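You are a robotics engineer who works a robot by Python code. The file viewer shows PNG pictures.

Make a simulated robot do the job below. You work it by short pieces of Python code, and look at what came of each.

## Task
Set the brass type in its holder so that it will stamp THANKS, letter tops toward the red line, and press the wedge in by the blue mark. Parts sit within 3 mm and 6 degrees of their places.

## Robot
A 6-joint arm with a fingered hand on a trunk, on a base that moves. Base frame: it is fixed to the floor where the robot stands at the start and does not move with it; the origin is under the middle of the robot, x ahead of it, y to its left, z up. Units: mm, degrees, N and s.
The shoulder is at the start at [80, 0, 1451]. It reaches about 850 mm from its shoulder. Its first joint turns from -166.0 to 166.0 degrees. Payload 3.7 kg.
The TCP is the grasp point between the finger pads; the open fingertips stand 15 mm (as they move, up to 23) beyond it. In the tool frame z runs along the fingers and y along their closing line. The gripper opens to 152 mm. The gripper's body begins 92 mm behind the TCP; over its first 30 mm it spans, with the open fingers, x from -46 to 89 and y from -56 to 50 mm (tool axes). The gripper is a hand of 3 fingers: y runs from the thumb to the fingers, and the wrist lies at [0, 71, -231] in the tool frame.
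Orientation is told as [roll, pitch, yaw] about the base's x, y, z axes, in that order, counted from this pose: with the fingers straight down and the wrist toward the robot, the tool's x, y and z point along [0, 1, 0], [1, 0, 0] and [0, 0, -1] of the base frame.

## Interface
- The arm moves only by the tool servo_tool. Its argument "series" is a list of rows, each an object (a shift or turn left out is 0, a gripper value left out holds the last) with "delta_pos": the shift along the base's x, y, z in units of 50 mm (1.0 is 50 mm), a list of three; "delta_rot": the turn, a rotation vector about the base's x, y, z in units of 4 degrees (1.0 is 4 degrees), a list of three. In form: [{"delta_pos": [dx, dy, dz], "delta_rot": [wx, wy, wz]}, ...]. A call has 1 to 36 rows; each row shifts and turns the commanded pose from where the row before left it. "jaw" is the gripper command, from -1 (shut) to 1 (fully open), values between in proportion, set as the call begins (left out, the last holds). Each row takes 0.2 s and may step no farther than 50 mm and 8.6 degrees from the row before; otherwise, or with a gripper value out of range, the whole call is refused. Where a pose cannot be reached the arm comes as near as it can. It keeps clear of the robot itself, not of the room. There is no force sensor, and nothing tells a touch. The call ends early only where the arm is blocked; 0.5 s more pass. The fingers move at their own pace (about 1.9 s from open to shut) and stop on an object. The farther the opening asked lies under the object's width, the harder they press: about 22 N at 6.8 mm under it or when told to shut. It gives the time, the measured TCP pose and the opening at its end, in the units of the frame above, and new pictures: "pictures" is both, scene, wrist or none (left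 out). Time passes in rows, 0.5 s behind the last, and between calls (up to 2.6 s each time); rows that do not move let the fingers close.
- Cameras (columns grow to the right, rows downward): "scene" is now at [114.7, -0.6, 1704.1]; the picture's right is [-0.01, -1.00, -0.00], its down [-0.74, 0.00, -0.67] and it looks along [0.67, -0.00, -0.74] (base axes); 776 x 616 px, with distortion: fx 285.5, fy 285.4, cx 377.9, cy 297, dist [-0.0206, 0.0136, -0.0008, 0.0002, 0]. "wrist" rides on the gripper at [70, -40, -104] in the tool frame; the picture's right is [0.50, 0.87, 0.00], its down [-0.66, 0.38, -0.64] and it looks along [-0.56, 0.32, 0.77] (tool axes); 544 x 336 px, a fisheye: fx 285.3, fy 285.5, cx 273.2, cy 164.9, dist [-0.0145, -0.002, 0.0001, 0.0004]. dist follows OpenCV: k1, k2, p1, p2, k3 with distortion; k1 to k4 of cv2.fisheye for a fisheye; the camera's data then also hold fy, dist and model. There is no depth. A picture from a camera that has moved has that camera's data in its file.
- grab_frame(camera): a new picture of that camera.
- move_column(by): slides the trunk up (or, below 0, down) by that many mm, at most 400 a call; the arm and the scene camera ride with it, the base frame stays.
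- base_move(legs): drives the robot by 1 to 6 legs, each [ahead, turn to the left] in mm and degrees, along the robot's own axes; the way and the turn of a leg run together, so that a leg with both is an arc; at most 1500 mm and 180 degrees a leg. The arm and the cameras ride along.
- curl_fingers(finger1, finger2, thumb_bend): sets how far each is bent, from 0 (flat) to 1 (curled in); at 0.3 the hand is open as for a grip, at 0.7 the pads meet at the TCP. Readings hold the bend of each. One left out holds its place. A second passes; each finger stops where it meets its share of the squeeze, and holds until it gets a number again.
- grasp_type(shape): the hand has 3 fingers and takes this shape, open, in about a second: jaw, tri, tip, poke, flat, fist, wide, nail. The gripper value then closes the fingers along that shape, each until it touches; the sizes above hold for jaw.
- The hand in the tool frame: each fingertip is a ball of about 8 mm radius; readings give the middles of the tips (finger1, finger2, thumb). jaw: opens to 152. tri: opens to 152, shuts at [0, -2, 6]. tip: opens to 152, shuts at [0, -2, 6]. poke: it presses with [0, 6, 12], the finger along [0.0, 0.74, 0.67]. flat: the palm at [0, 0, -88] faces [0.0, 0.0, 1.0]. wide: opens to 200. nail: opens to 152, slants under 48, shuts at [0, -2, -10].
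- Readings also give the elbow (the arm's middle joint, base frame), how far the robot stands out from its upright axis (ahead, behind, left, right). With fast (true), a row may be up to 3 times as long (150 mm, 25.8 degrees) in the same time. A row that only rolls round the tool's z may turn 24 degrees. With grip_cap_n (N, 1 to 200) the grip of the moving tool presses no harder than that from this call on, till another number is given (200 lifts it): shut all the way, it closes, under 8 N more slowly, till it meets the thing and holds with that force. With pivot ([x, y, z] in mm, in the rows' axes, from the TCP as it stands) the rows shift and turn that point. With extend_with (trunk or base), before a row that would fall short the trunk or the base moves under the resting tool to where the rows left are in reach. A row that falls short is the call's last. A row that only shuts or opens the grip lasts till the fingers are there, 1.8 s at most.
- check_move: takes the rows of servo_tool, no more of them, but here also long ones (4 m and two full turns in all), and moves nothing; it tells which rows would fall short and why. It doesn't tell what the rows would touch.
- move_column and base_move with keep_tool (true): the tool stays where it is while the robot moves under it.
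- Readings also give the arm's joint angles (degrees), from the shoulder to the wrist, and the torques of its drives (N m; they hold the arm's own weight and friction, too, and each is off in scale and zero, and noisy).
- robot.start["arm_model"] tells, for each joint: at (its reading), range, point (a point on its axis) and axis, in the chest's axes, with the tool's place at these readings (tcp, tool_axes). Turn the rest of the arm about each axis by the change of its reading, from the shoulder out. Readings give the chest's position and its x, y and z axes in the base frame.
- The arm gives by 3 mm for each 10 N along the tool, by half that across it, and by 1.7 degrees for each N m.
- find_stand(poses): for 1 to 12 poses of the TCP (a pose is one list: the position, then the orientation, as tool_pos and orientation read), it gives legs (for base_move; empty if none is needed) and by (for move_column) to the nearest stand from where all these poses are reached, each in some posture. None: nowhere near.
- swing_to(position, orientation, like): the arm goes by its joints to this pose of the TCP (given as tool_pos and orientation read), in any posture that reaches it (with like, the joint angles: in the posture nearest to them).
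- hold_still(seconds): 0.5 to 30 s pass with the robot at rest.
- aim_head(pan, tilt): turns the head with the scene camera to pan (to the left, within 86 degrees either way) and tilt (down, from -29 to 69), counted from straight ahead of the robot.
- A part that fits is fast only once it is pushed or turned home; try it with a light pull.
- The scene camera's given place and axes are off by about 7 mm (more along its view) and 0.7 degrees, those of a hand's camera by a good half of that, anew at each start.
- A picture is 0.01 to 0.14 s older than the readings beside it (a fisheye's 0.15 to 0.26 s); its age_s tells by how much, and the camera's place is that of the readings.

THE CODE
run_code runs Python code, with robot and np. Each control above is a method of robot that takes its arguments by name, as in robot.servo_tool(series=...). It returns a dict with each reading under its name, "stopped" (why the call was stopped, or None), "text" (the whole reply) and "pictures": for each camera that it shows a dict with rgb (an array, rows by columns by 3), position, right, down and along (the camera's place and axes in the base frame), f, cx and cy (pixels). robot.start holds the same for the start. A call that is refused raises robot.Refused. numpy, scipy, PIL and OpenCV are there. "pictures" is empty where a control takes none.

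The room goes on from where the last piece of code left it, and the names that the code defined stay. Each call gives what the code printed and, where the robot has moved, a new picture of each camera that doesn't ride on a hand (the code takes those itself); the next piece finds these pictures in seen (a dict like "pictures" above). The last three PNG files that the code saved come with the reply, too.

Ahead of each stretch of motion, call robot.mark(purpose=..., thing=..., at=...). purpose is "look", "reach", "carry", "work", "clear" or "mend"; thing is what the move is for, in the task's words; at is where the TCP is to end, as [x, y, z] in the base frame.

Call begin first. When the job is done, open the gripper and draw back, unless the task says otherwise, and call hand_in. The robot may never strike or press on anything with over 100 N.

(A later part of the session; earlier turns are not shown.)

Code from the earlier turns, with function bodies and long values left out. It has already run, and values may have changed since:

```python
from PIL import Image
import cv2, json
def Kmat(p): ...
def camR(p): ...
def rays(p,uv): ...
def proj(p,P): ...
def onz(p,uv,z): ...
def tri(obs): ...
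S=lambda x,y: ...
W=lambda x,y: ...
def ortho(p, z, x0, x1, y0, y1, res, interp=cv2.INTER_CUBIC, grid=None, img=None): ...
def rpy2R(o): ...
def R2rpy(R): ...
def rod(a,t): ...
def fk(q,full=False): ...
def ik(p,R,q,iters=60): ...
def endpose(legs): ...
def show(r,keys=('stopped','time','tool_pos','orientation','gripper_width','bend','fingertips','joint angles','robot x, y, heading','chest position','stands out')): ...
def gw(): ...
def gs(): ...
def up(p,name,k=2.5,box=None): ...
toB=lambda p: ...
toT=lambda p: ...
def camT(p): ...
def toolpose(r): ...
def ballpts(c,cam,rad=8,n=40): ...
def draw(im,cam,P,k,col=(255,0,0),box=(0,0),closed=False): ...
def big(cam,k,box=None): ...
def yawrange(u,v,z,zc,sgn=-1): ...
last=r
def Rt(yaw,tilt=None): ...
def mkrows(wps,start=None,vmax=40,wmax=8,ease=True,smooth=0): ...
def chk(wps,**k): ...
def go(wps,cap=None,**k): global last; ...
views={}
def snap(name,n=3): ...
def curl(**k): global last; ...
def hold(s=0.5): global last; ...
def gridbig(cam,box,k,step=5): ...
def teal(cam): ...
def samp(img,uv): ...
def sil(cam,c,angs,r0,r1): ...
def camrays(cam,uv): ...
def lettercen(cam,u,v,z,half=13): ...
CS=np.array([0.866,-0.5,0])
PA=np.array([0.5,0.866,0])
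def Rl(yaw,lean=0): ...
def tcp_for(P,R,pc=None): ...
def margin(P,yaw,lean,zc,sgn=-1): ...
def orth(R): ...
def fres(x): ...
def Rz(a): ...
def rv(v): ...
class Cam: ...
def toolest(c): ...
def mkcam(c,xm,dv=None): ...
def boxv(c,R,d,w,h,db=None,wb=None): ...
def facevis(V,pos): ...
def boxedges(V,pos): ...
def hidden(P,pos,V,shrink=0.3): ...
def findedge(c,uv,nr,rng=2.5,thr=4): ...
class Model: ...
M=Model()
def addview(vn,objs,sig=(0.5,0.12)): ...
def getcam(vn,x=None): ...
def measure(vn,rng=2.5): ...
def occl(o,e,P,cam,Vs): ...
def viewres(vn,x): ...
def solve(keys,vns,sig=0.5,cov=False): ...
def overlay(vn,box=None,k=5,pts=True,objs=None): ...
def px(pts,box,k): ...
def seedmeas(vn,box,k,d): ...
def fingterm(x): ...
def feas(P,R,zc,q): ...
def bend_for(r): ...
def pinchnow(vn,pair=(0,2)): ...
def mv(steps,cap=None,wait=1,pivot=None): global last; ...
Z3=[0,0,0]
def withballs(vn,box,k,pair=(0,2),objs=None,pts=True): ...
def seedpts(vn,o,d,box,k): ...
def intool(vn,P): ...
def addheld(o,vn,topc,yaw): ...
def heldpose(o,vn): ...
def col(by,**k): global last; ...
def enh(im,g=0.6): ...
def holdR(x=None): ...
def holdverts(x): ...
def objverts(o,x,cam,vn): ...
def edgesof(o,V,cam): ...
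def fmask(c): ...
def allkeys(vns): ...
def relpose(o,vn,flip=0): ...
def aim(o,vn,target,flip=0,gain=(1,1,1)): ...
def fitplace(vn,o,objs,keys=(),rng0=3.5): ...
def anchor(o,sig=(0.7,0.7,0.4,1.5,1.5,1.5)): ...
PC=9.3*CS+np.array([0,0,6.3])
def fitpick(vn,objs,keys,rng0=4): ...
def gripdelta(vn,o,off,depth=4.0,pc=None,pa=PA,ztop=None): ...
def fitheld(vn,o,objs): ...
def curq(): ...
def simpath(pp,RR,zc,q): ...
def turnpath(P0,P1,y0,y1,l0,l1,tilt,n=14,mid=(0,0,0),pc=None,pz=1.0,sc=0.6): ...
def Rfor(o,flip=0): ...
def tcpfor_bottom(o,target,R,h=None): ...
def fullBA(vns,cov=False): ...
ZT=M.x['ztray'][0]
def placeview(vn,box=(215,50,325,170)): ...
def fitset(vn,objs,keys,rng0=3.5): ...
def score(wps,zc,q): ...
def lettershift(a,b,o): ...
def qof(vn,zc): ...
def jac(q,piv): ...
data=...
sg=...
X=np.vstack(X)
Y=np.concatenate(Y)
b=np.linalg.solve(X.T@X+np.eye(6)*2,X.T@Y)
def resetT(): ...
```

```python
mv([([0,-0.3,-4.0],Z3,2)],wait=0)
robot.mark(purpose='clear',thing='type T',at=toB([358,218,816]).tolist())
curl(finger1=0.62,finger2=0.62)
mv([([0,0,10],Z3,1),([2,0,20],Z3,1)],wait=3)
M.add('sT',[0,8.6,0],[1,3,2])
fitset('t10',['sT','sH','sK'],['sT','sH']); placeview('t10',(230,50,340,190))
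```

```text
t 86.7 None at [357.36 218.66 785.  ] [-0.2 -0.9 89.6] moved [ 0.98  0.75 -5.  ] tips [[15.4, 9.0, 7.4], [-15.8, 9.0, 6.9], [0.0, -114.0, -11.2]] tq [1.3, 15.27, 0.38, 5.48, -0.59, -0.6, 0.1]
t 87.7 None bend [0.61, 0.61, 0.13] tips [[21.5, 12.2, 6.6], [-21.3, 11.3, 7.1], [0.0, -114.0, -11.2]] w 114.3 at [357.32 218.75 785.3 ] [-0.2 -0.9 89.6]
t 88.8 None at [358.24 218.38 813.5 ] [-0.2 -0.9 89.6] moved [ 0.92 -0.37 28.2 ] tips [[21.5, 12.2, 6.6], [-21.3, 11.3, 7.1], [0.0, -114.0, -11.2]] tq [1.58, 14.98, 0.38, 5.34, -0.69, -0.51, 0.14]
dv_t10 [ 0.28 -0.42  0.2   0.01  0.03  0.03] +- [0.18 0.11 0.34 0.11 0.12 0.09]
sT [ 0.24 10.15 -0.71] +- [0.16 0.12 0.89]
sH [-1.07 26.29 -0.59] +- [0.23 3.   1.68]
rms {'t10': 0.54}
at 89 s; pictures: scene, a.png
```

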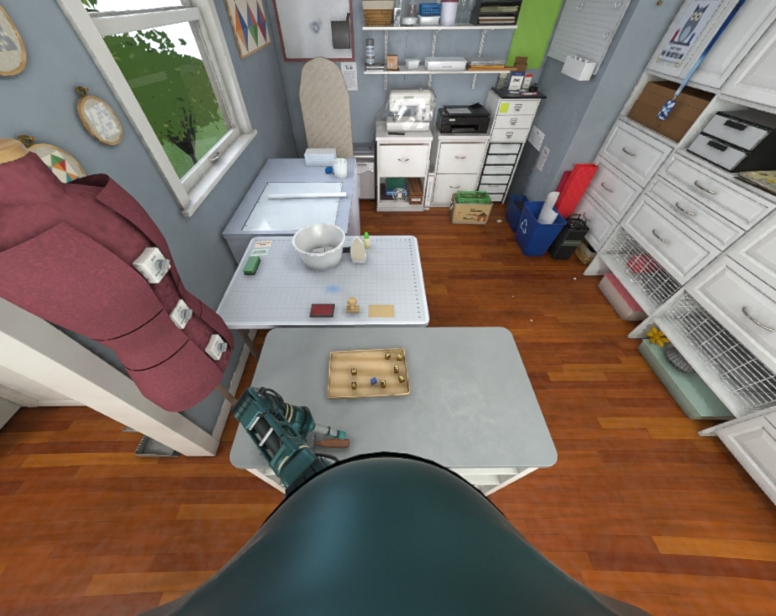

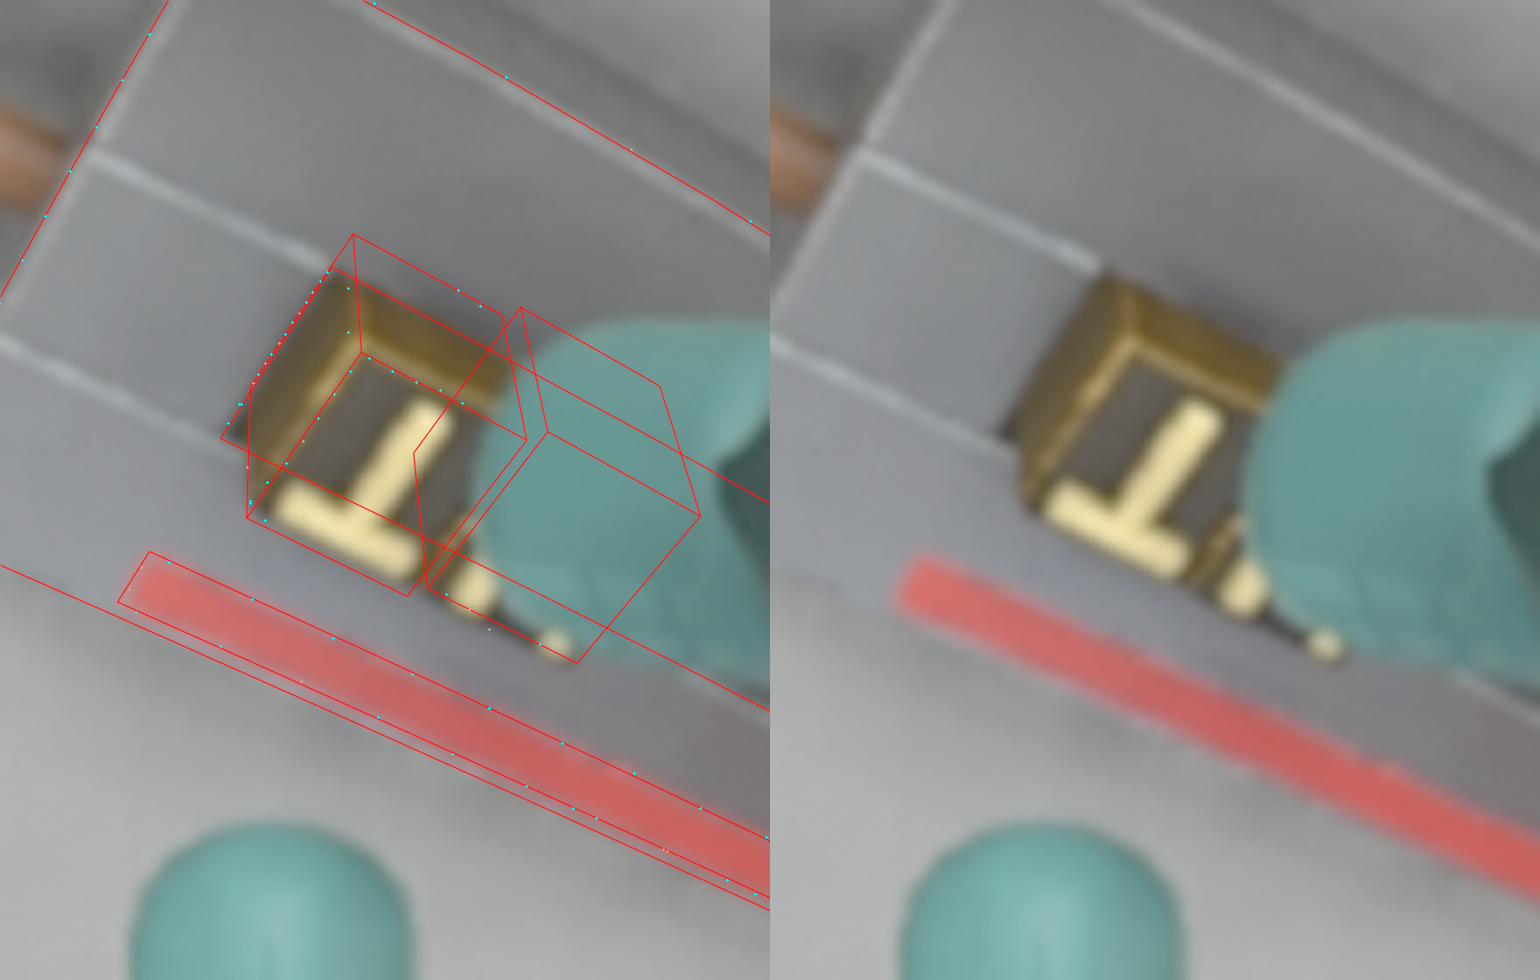

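```python
M.x['sH'][:]=[0,25.8,0]; M.prior['sH']=(M.x['sH'].copy(),np.array([0.5,2,1.5])); M.prior['sT']=(np.array([0,9.7,0.]),np.array([0.5,2,1.5]))
a=M.x['tA']; RA=Rl(a[2]-30,10); zc1=1260
print([feas(tcp_for([a[0],a[1],z],RA),RA,zc1,[5,40,50,-30,-70,-110]) for z in(764,790)])
p_,R_=toolpose(last)
wps=[([400,200,825],Rl(96,2)),([520,100,880],Rl(108,6)),(tcp_for([a[0],a[1],ZT+19+1425-zc1],RA),RA)]
rows,pp,RR=mkrows(wps); Q=simpath(pp,RR,1425,curq()); print(Q[:,6].max(),Q[:,4].min(),Q[:,2].min()); chk(wps)
if Q[:,6].max()<0.5:
    robot.mark(purpose='reach',thing='type A',at=toB(tcp_for([a[0],a[1],ZT-4],RA)).tolist())
    go(wps,vmax=45); curl(finger2=0.1,thumb_bend=0.62); col(zc1-1425); hold(1.0)
    fitpick('a1',['tA','tS','tF','tN','tJ','wedge','tE'],['tA','tS','tF'])
    d,dy,piv=gripdelta('a1','tA',0)
    Image.fromarray(withballs('a1',(0,0,544,240),2.6)).save('a.png')
```

```text
[array([   0.33,   42.59,   49.08,  -27.06,  -67.34, -114.26]), array([   0.33,   42.23,   55.44,  -26.09,  -72.71, -117.11])]
0.026824352879782163 -110.51040171064247 54.95295087475566
12 rows: every row is in reach
fingertips at the last pose, as now bent (base frame): [[842.0, -367.0, 953.0], [883.0, -361.0, 960.0], [881.0, -490.0, 963.0]]
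t 91.6 at [654.01 -26.72 963.1 ] [ -8.8  -4.8 122.8] err [-1.87  0.16  2.54] [-0.09 -0.2   0.24] q [0.6, 41.5, 0.0, 56.9, -25.9, -73.1, -117.8]
t 92.9 None bend [0.61, 0.46, 0.31] tips [[21.5, 12.2, 6.6], [-46.8, 25.7, 11.7], [-0.3, -68.1, 12.6]] w 68.5 at [654.27 -26.82 962.7 ] [ -8.9  -4.8 122.8]
t 95.5 None at [654.83 -27.35 798.2 ] chest [271.3, -94.3, 1260.6]
t 96.5 bend [0.61, 0.09, 0.62] tips [[21.5, 12.2, 6.6], [-94.2, 54.4, -7.5], [-0.6, -23.9, 6.3]] at [654.96 -27.4  797.7 ] [ -8.8  -4.9 122.7]
a1 rms 0.38 dv [-0.01 -0.26 -0.33 -0.06 -0.1  -0.  ] [('tA', array([652.12, -34.  , 152.11])), ('tS', array([646.04, -76.2 ,  85.56])), ('tF', array([597.58, -62.9 ,   2.28]))]
to go [  0.43   0.7  -24.41] along pinch 0.04 yaw -0.27
at 97 s; pictures: scene, a.png
```

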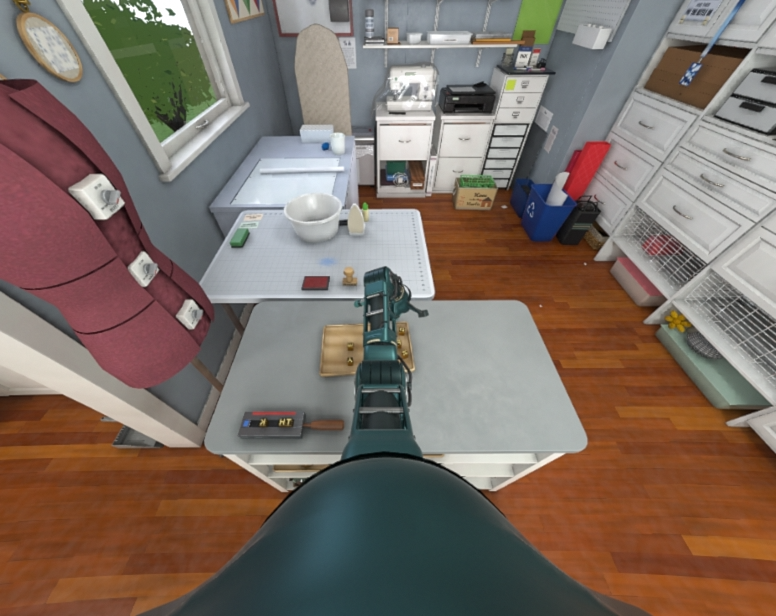

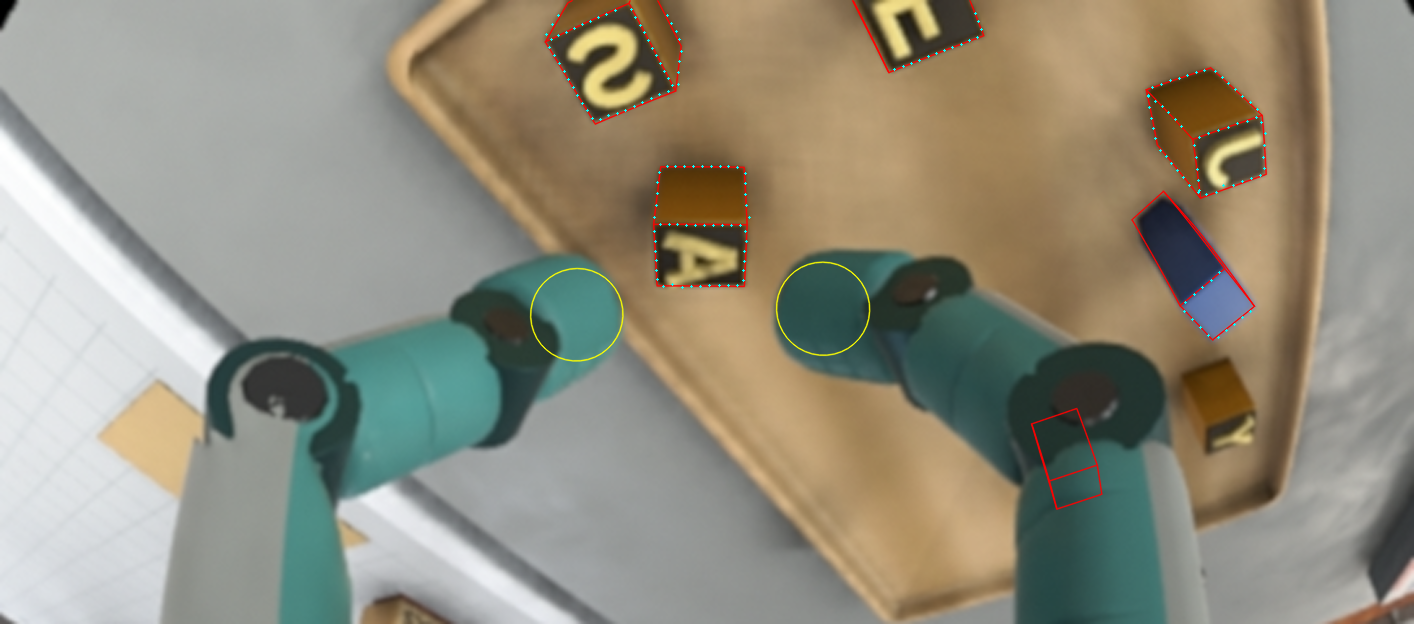

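```python
PC=9.3*CS+np.array([0,0,6.3])-0.5*PA
d,dy,piv=gripdelta('a1','tA',0,depth=4.6)
mv([([d[0]*0.7,d[1]*0.7,-11],[0,0,dy],1),([0,0,d[2]+11],Z3,2)],pivot=piv,wait=3)
fitpick('a2',['tA','tS','tF','tJ','wedge'],[])
d,dy,piv=gripdelta('a2','tA',0,depth=4.6)
Image.fromarray(withballs('a2',(130,0,410,180),5)).save('a.png')
```

```text
to go [ -0.01   0.94 -25.01] along pinch 0.55 yaw -0.27
t 97.8 None at [654.27 -27.58 773.7 ] [ -8.8  -4.8 122.3] moved [ -0.68  -0.18 -24.  ] tips [[21.5, 12.2, 6.6], [-94.2, 54.4, -7.5], [-0.6, -23.9, 6.3]] tq [1.69, 21.58, 0.48, 7.64, -0.6, 0.06, 0.17]
a2 rms 0.46 dv [ 0.77  0.15  0.06 -0.04  0.02  0.01] []
to go [-0.21  0.62 -1.07] along pinch 0.48 yaw 0.19
at 98 s; pictures: scene, a.png
```

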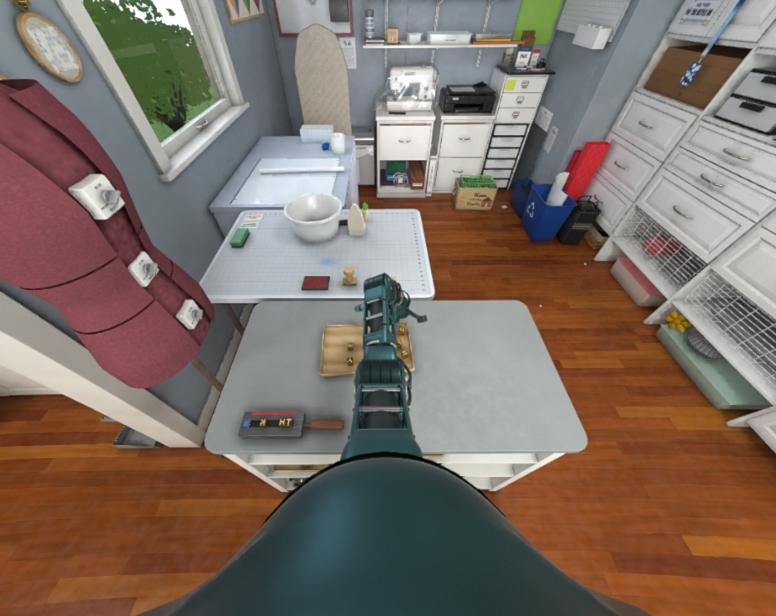

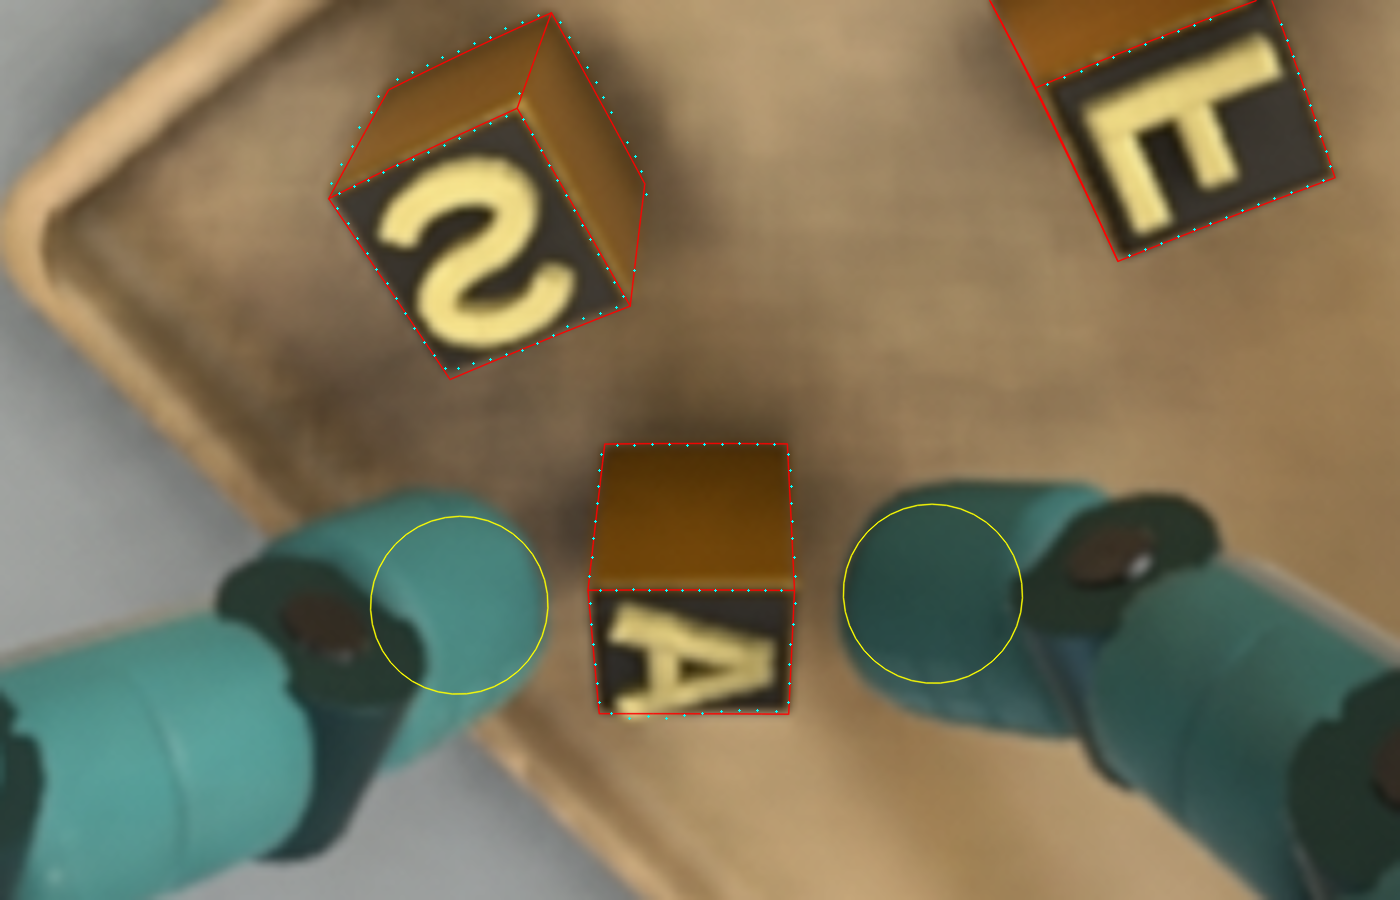

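```python
curl(finger1=0.66,thumb_bend=0.65)
robot.mark(purpose='carry',thing='type A',at=toB([358,252,790]).tolist())
mv([([0,0,0],Z3,1),([0,0,8],Z3,1),([0,0,24],Z3,2)],wait=3)
a=M.x['tA']; cam=getcam('a2'); addheld('gA','a2',np.array([a[0],a[1],ZT])-cam.tR@(PA*0.8+CS*1.2),a[2]); M.prior['gA'][1][2]=0.7
fitheld('a3','gA',['tS','tJ','wedge'])
Image.fromarray(withballs('a3',(130,0,410,180),5)).save('a.png')
def glyph(vn,o,dz=1.0,res=0.06):
    cam=getcam(vn); a=M.x[o]; xs=np.arange(10.5,-10.5,-res); ys=np.arange(9.5,-9.5,-res); X,Y=np.meshgrid(xs,ys,indexing='ij')
    P=np.c_[X.ravel(),Y.ravel(),np.zeros(X.size)]@Rz(a[2]).T+[a[0],a[1],ZT+dz]; uv=cam.proj(P).astype(np.float32)
    return cv2.remap(views[vn]['rgb'],uv[:,0].reshape(X.shape),uv[:,1].reshape(X.shape),cv2.INTER_CUBIC)
g=glyph('a2','tS'); g2=g[::-1,::-1]; Image.fromarray(np.hstack([g,g2,np.dstack([g[...,1],g2[...,1],g2[...,1]])])).save('b.png')
p_,R_=toolpose(last); Re=Rfor('gA'); pe=tcpfor_bottom('gA',[0,45,15],Re); print(R2rpy(Re),pe)
ZC=1405; up_=ZC-1260; best=None
for tilt in (-8,-14):
  for m in (10,25,40):
    for pz,sc in ((2,0.55),(3,0.55)):
        w_=turnpath(p_+R_@PC+[0,0,up_],pe+Re@PC+[0,0,8],122.3,-29,10,10,tilt,pz=pz,sc=sc,mid=(m*.85,m*.5,0)); w_[-1]=(pe+[0,0,8],Re); w_.append((pe,Re,10))
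        rows,pp,RR=mkrows(w_,start=(p_+[0,0,up_],R_)); Q=simpath(pp,RR,ZC,curq()); sc_=-Q[:,6].max()*10+min(Q[:,4].min()+115,(Q[:,2].min()-20)/3,5)+tilt*0.05
        print(tilt,m,pz,round(sc_,1),Q[:,4].min().round(),Q[:,2].min().round())
        if best is None or sc_>best[0]: best=(sc_,w_)
```

```text
t 99.1 None bend [0.66, 0.09, 0.65] tips [[14.1, 8.0, 7.3], [-94.2, 54.4, -7.5], [0.3, -19.2, 5.3]] w 15.2 at [654.27 -27.58 773.5 ] [ -8.8  -4.9 122.3]
t 100.6 None at [654.93 -26.32 805.3 ] [ -8.8  -4.9 122.4] moved [ 0.66  1.26 31.8 ] tips [[14.1, 8.0, 7.3], [-94.2, 54.4, -7.5], [0.3, -18.1, 7.0]] tq [1.58, 23.4, 0.38, 6.91, -0.58, 0.17, 0.14]
gA [ 5.16 -4.44  2.98 -1.09  0.52  3.35] +- [0.25 0.19 0.43 1.04 0.66 1.  ]
rms {'a3': 0.36}
[652.93 -32.86 800.39] [ -0.12  -1.77 149.11]
[ -9.47  -3.16 -26.96] [359.25 256.5  809.93]
-8 10 2 -82.4 -115.0 55.0
-8 10 3 -0.1 -114.0 54.0
-8 25 2 0.2 -114.0 52.0
-8 25 3 2.0 -112.0 48.0
-8 40 2 2.8 -112.0 47.0
-8 40 3 4.3 -110.0 40.0
-14 10 2 -25.1 -115.0 55.0
-14 10 3 0.1 -114.0 55.0
-14 25 2 0.3 -114.0 54.0
-14 25 3 1.8 -112.0 50.0
-14 40 2 2.2 -112.0 51.0
-14 40 3 3.7 -110.0 45.0
at 101 s; pictures: scene, a.png, b.png
```

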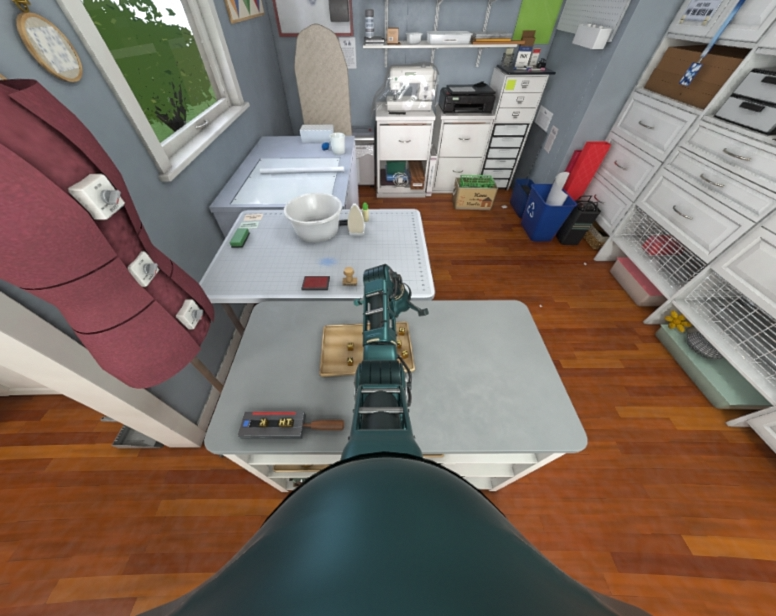

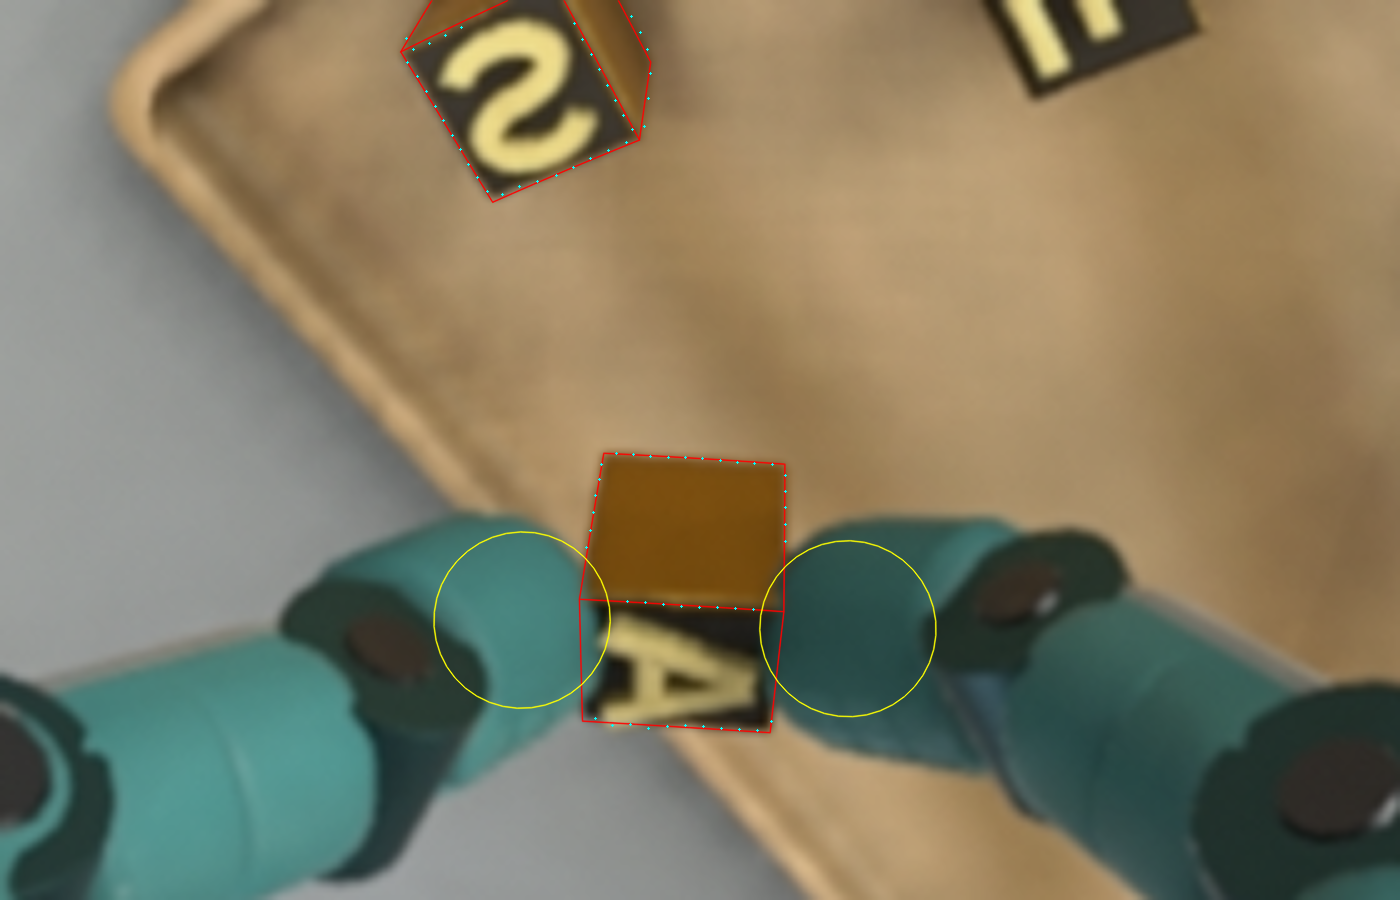

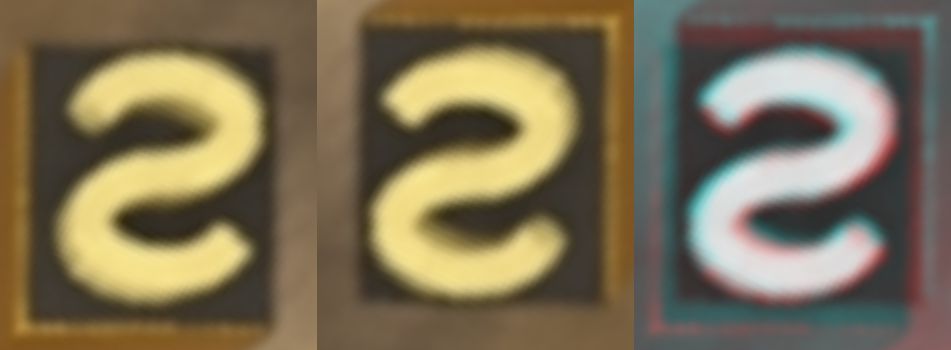

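```python
col(up_); wps=best[1]; chk(wps); go(wps); hold(0.6)
anchor('gA',(1,1,0.5,2,2,2)); fitplace('a4','gA',['sH','sK','sT'],rng0=4); print(relpose('gA','a4')[:2])
Image.fromarray(enh(overlay('a4',(170,0,370,230),5))).save('a.png')
```

```text
t 102.9 None at [655.01 -25.75 949.8 ] chest [272.3, -93.9, 1402.5]
21 rows: every row is in reach
fingertips at the last pose, as now bent (base frame): [[717.0, 2.0, 802.0], [665.0, -99.0, 836.0], [690.0, 13.0, 802.0]]
t 107.5 at [357.24 255.49 811.9 ] [ -9.6  -3.1 -27. ] err [-2.01 -1.    1.97] [-0.09  0.11 -0.05] q [-37.0, 26.0, 0.0, 56.2, 30.3, -105.4, 70.0]
t 108.1 bend [0.66, 0.09, 0.65] tips [[14.1, 8.0, 7.3], [-94.2, 54.4, -7.5], [0.3, -18.1, 7.0]] at [357.28 255.4  811.8 ] [ -9.5  -3.1 -27. ]
a4 rms 0.51 dv [ 1.36 -0.09  0.31 -0.03 -0.09 -0.  ] held [ 5.39 -4.21  3.01 -0.88  0.95  3.84]
(array([ 0.37, 43.54, 16.19]), array([-0.49,  0.06,  0.51]))
at 108 s; pictures: scene, a.png
```

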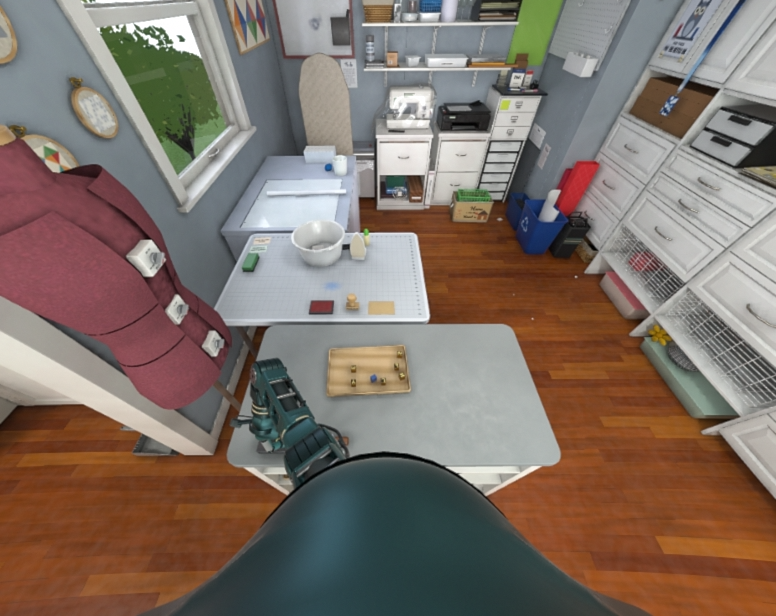

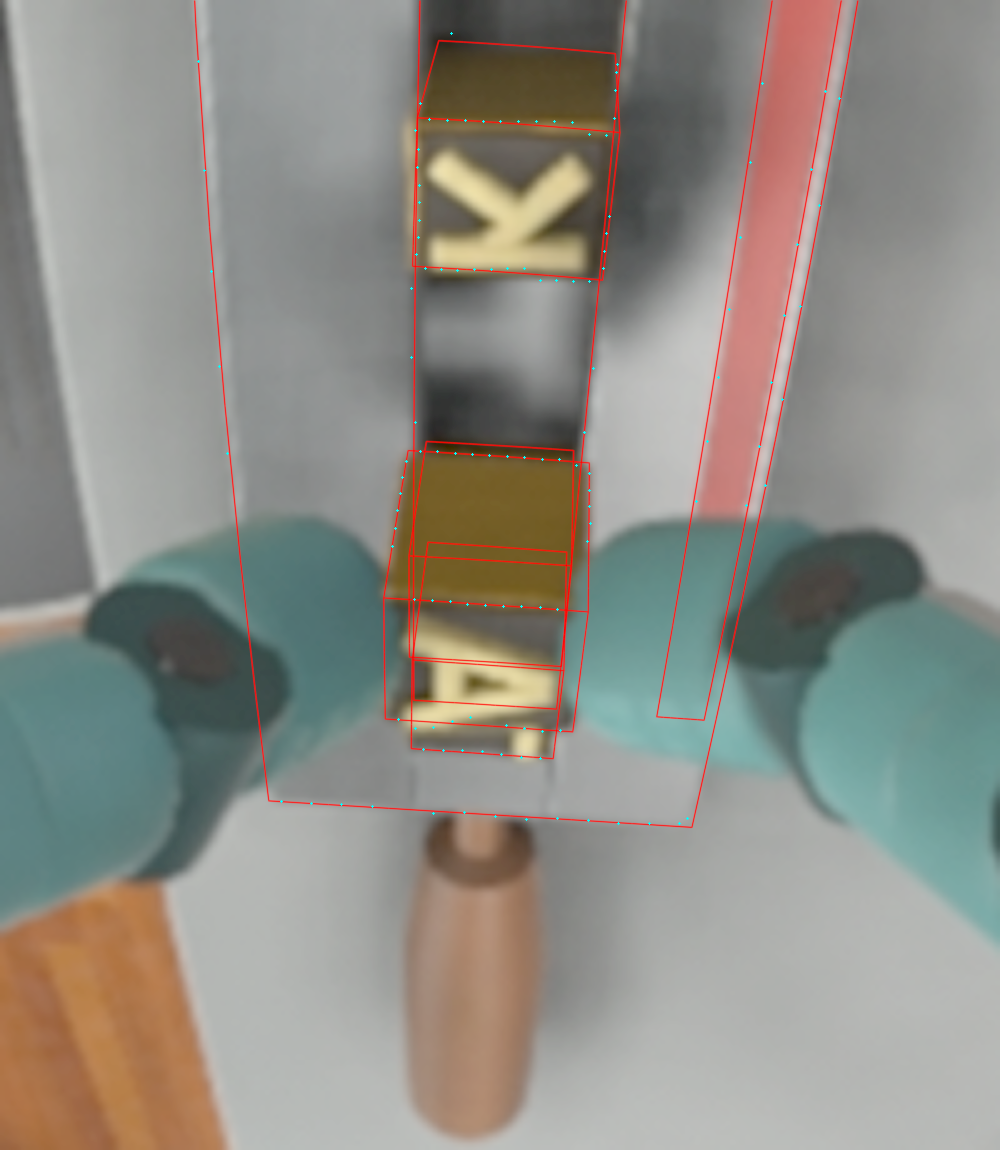

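```python
def soft(v,k=0.4): return np.sign(v)*max(abs(v)-k,abs(v)*0.4)
d,w,piv=aim('gA','a4',[0,44.3,2.5],gain=(0.6,0.6,0.6)); print(d,w)
mv([([soft(d[0]),soft(d[1]),-2],w,1),([0,0,d[2]+2],Z3,3)],pivot=piv,wait=3)
anchor('gA',(0.6,0.6,0.3,1,1,1)); fitplace('a5','gA',['sH','sK','sT']); print(relpose('gA','a5')[:2],lettershift('a4','a5','gA')); placeview('a5',(215,30,325,175))
```

```text
[ -0.36   0.76 -13.69] [-0.3   0.03  0.3 ]
t 109.5 None at [358.09 254.77 797.8 ] [ -9.5  -3.1 -27. ] moved [  0.81  -0.63 -14.  ] tips [[14.1, 8.0, 7.3], [-94.2, 54.4, -7.5], [0.3, -18.1, 7.0]] tq [1.62, 16.56, 0.62, 6.05, 0.39, -0.57, 0.2]
a5 rms 0.5 dv [ 0.94  0.04  0.01  0.07 -0.04  0.09] held [ 5.38 -4.1   3.01 -0.89  0.68  4.11]
(array([ 0.64, 43.72,  2.11]), array([-0.31,  0.01,  0.72])) [0.06 0.01]
at 110 s; pictures: scene, a.png
```

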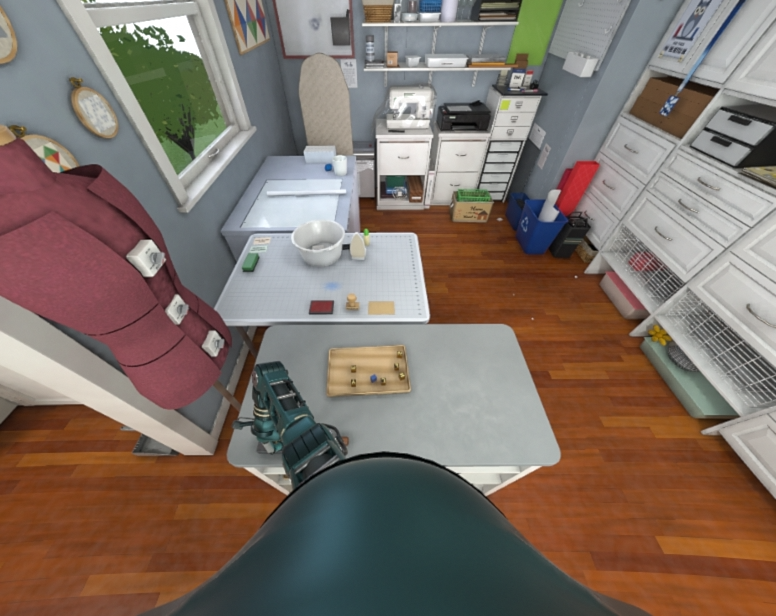

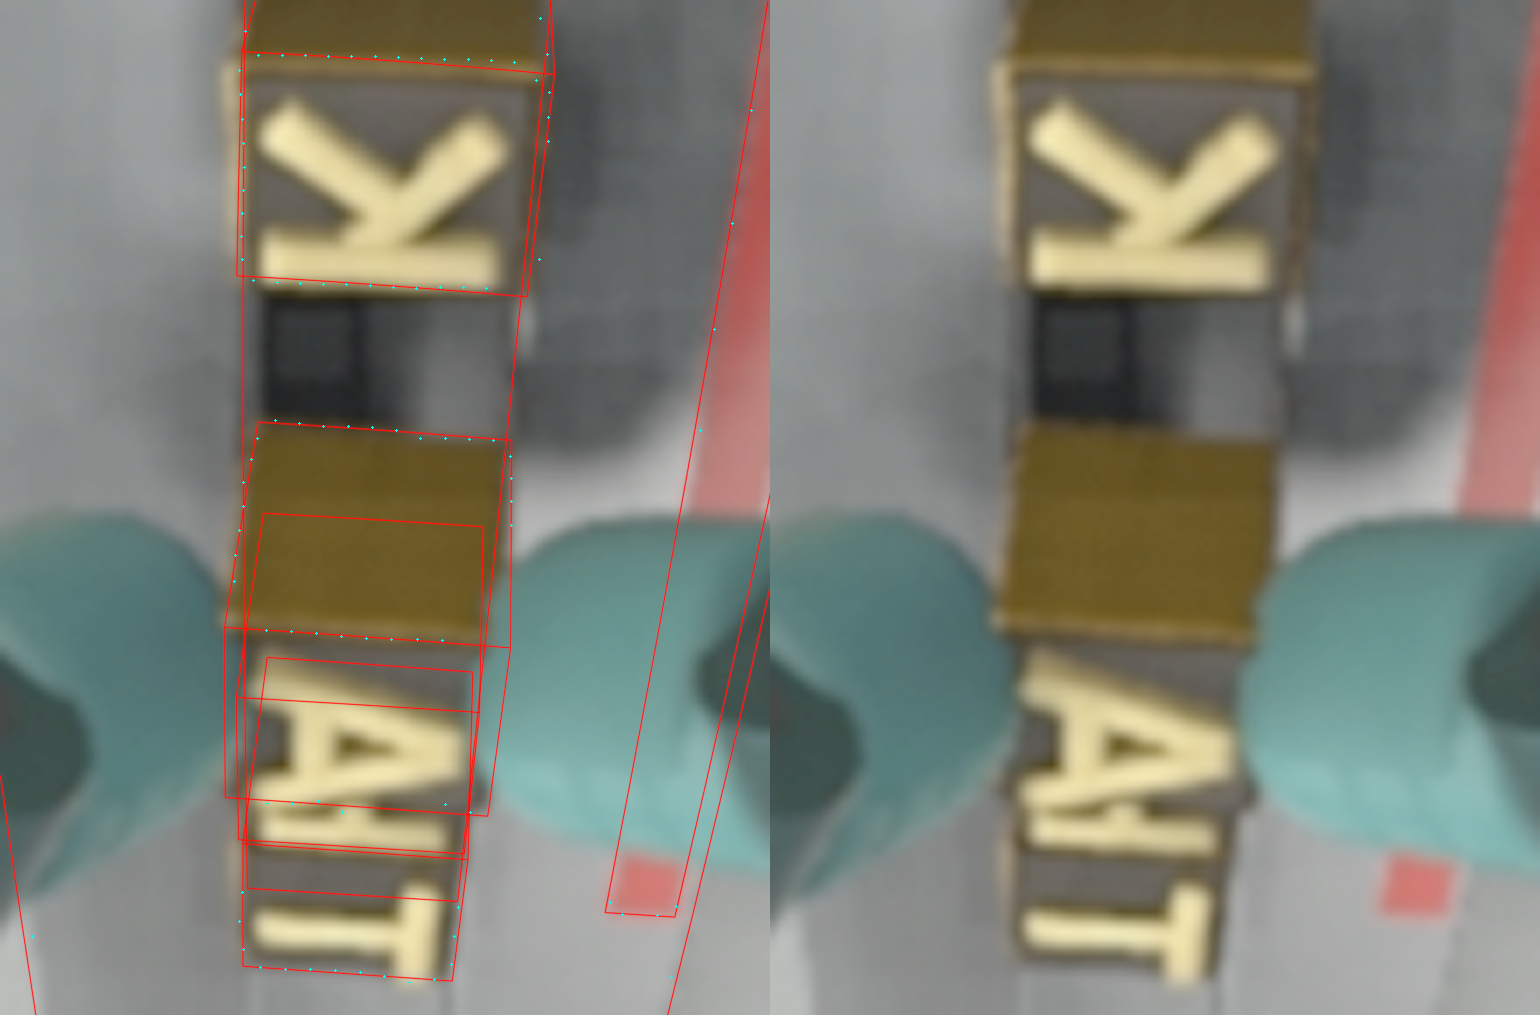

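```python
d,w,piv=aim('gA','a5',[0.05,43.7,-3],gain=(0,0,0.6)); print(d,w)
mv([([-0.45,0,-0.5],w,1),([0,0,d[2]+0.5],Z3,3)],pivot=piv,wait=3)
anchor('gA',(0.6,0.6,0.4,1,1,1)); fitplace('a6','gA',['sH','sK','sT']); print(relpose('gA','a6')[:2],lettershift('a5','a6','gA')); placeview('a6',(215,40,325,195))
```

```text
[-0.59 -0.02 -5.11] [-0.    0.    0.43]
t 111.0 None at [357.7  257.97 792.5 ] [ -9.8  -3.3 -26.2] moved [-0.39  3.2  -5.3 ] tips [[14.1, 8.0, 7.3], [-94.2, 54.4, -7.5], [0.3, -18.1, 7.0]] tq [1.22, 16.46, 0.5, 5.42, 0.48, -0.62, 0.12]
a6 rms 0.48 dv [ 0.84 -0.78  0.17  0.01 -0.02 -0.01] held [ 5.5  -4.    2.93 -0.48  0.59  4.33]
(array([-0.16, 45.11, -3.46]), array([-0.03, -0.35,  0.26])) [-0.23  0.13]
at 111 s; pictures: scene, a.png
```

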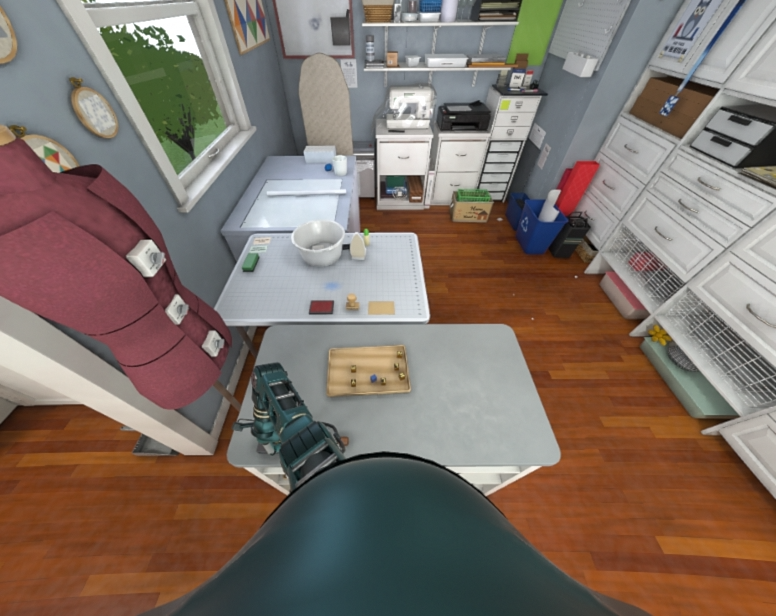

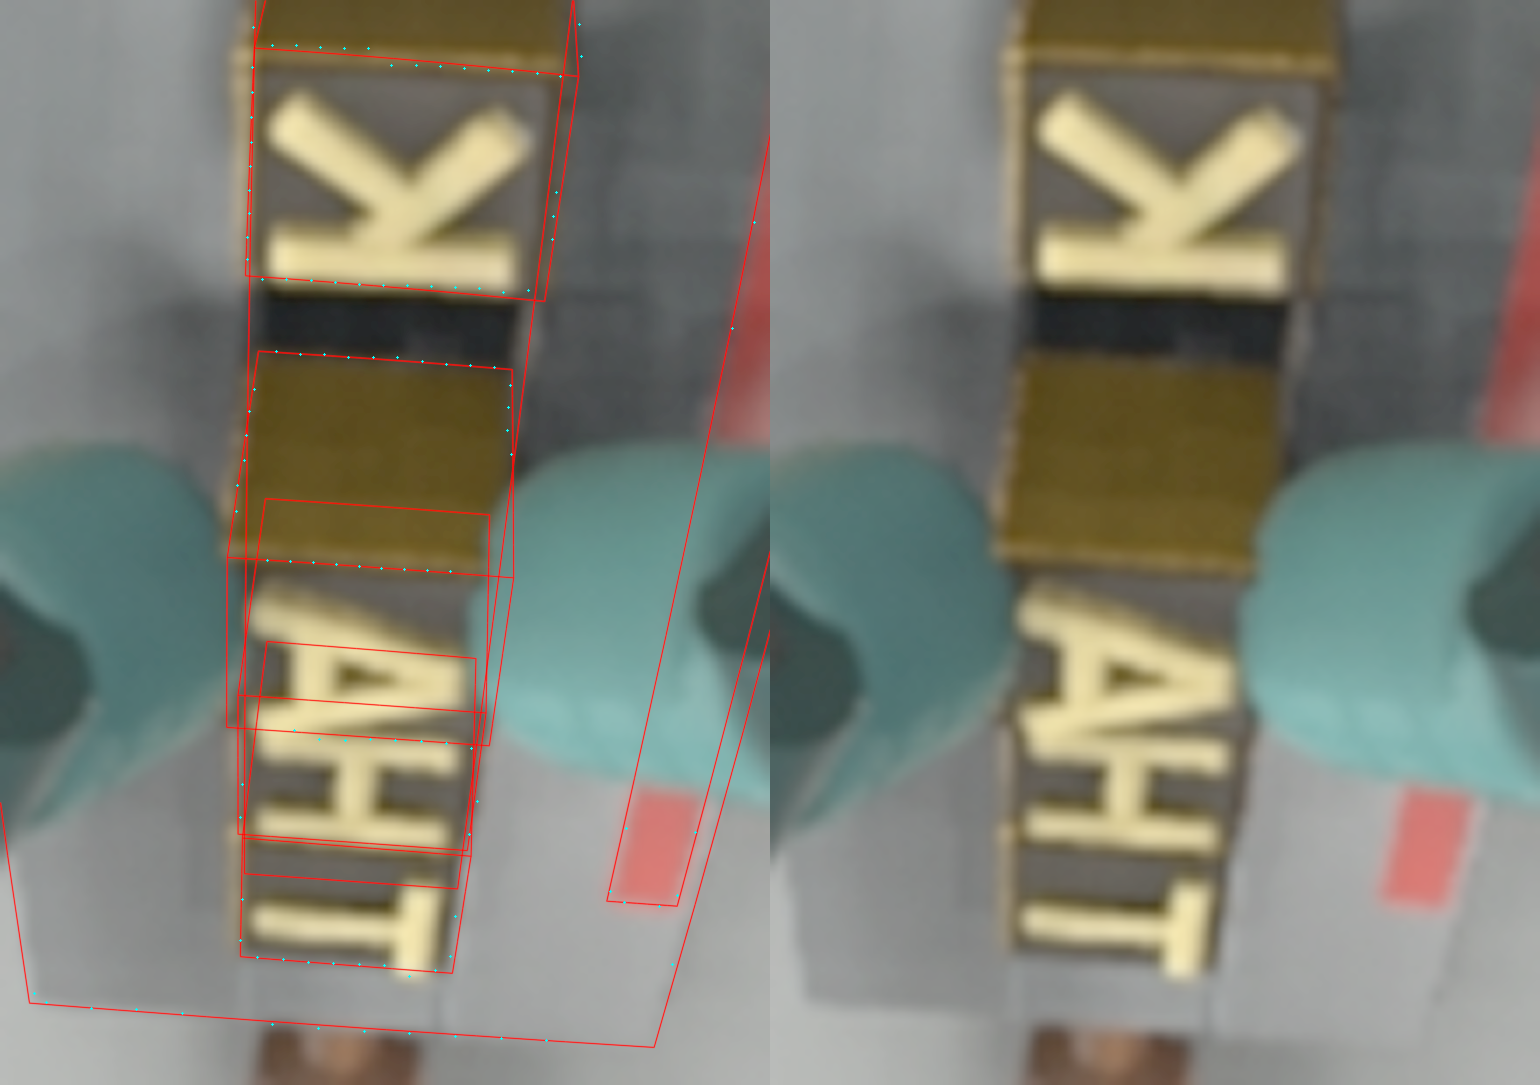

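```python
mv([([0,-1.2,-5.0],Z3,2),([0,-3.4,0],Z3,3)],wait=3)
M.x['sH'][1]=24.6; M.x['sT'][1]=8.8
anchor('gA',(0.6,0.6,0.4,2,2,1)); fitplace('a7','gA',['sH','sK','sT'],keys=['sT','sH']); print(relpose('gA','a7')[:2],lettershift('a6','a7','gA'),M.x['sT'],M.x['sH']); placeview('a7',(215,40,325,195))
```

```text
t 112.7 None at [358.83 252.04 786.2 ] [ -9.8  -3.2 -26.2] moved [ 1.13 -5.94 -6.3 ] tips [[14.1, 8.0, 7.3], [-94.2, 54.4, -7.5], [0.3, -18.1, 7.0]] tq [2.28, 17.17, 0.46, 4.79, 0.12, -0.69, 0.28]
a7 rms 0.52 dv [ 0.42 -0.28  0.76  0.    0.02  0.09] held [ 5.77 -3.81  3.03  1.38  1.14  4.24]
(array([-0.28, 40.7 , -8.3 ]), array([-1.4 , -1.78,  0.44])) [ 0.17 -0.16] [-0.02  8.38  0.02] [ 0.29 26.35 -0.06]
at 113 s; pictures: scene, a.png
```

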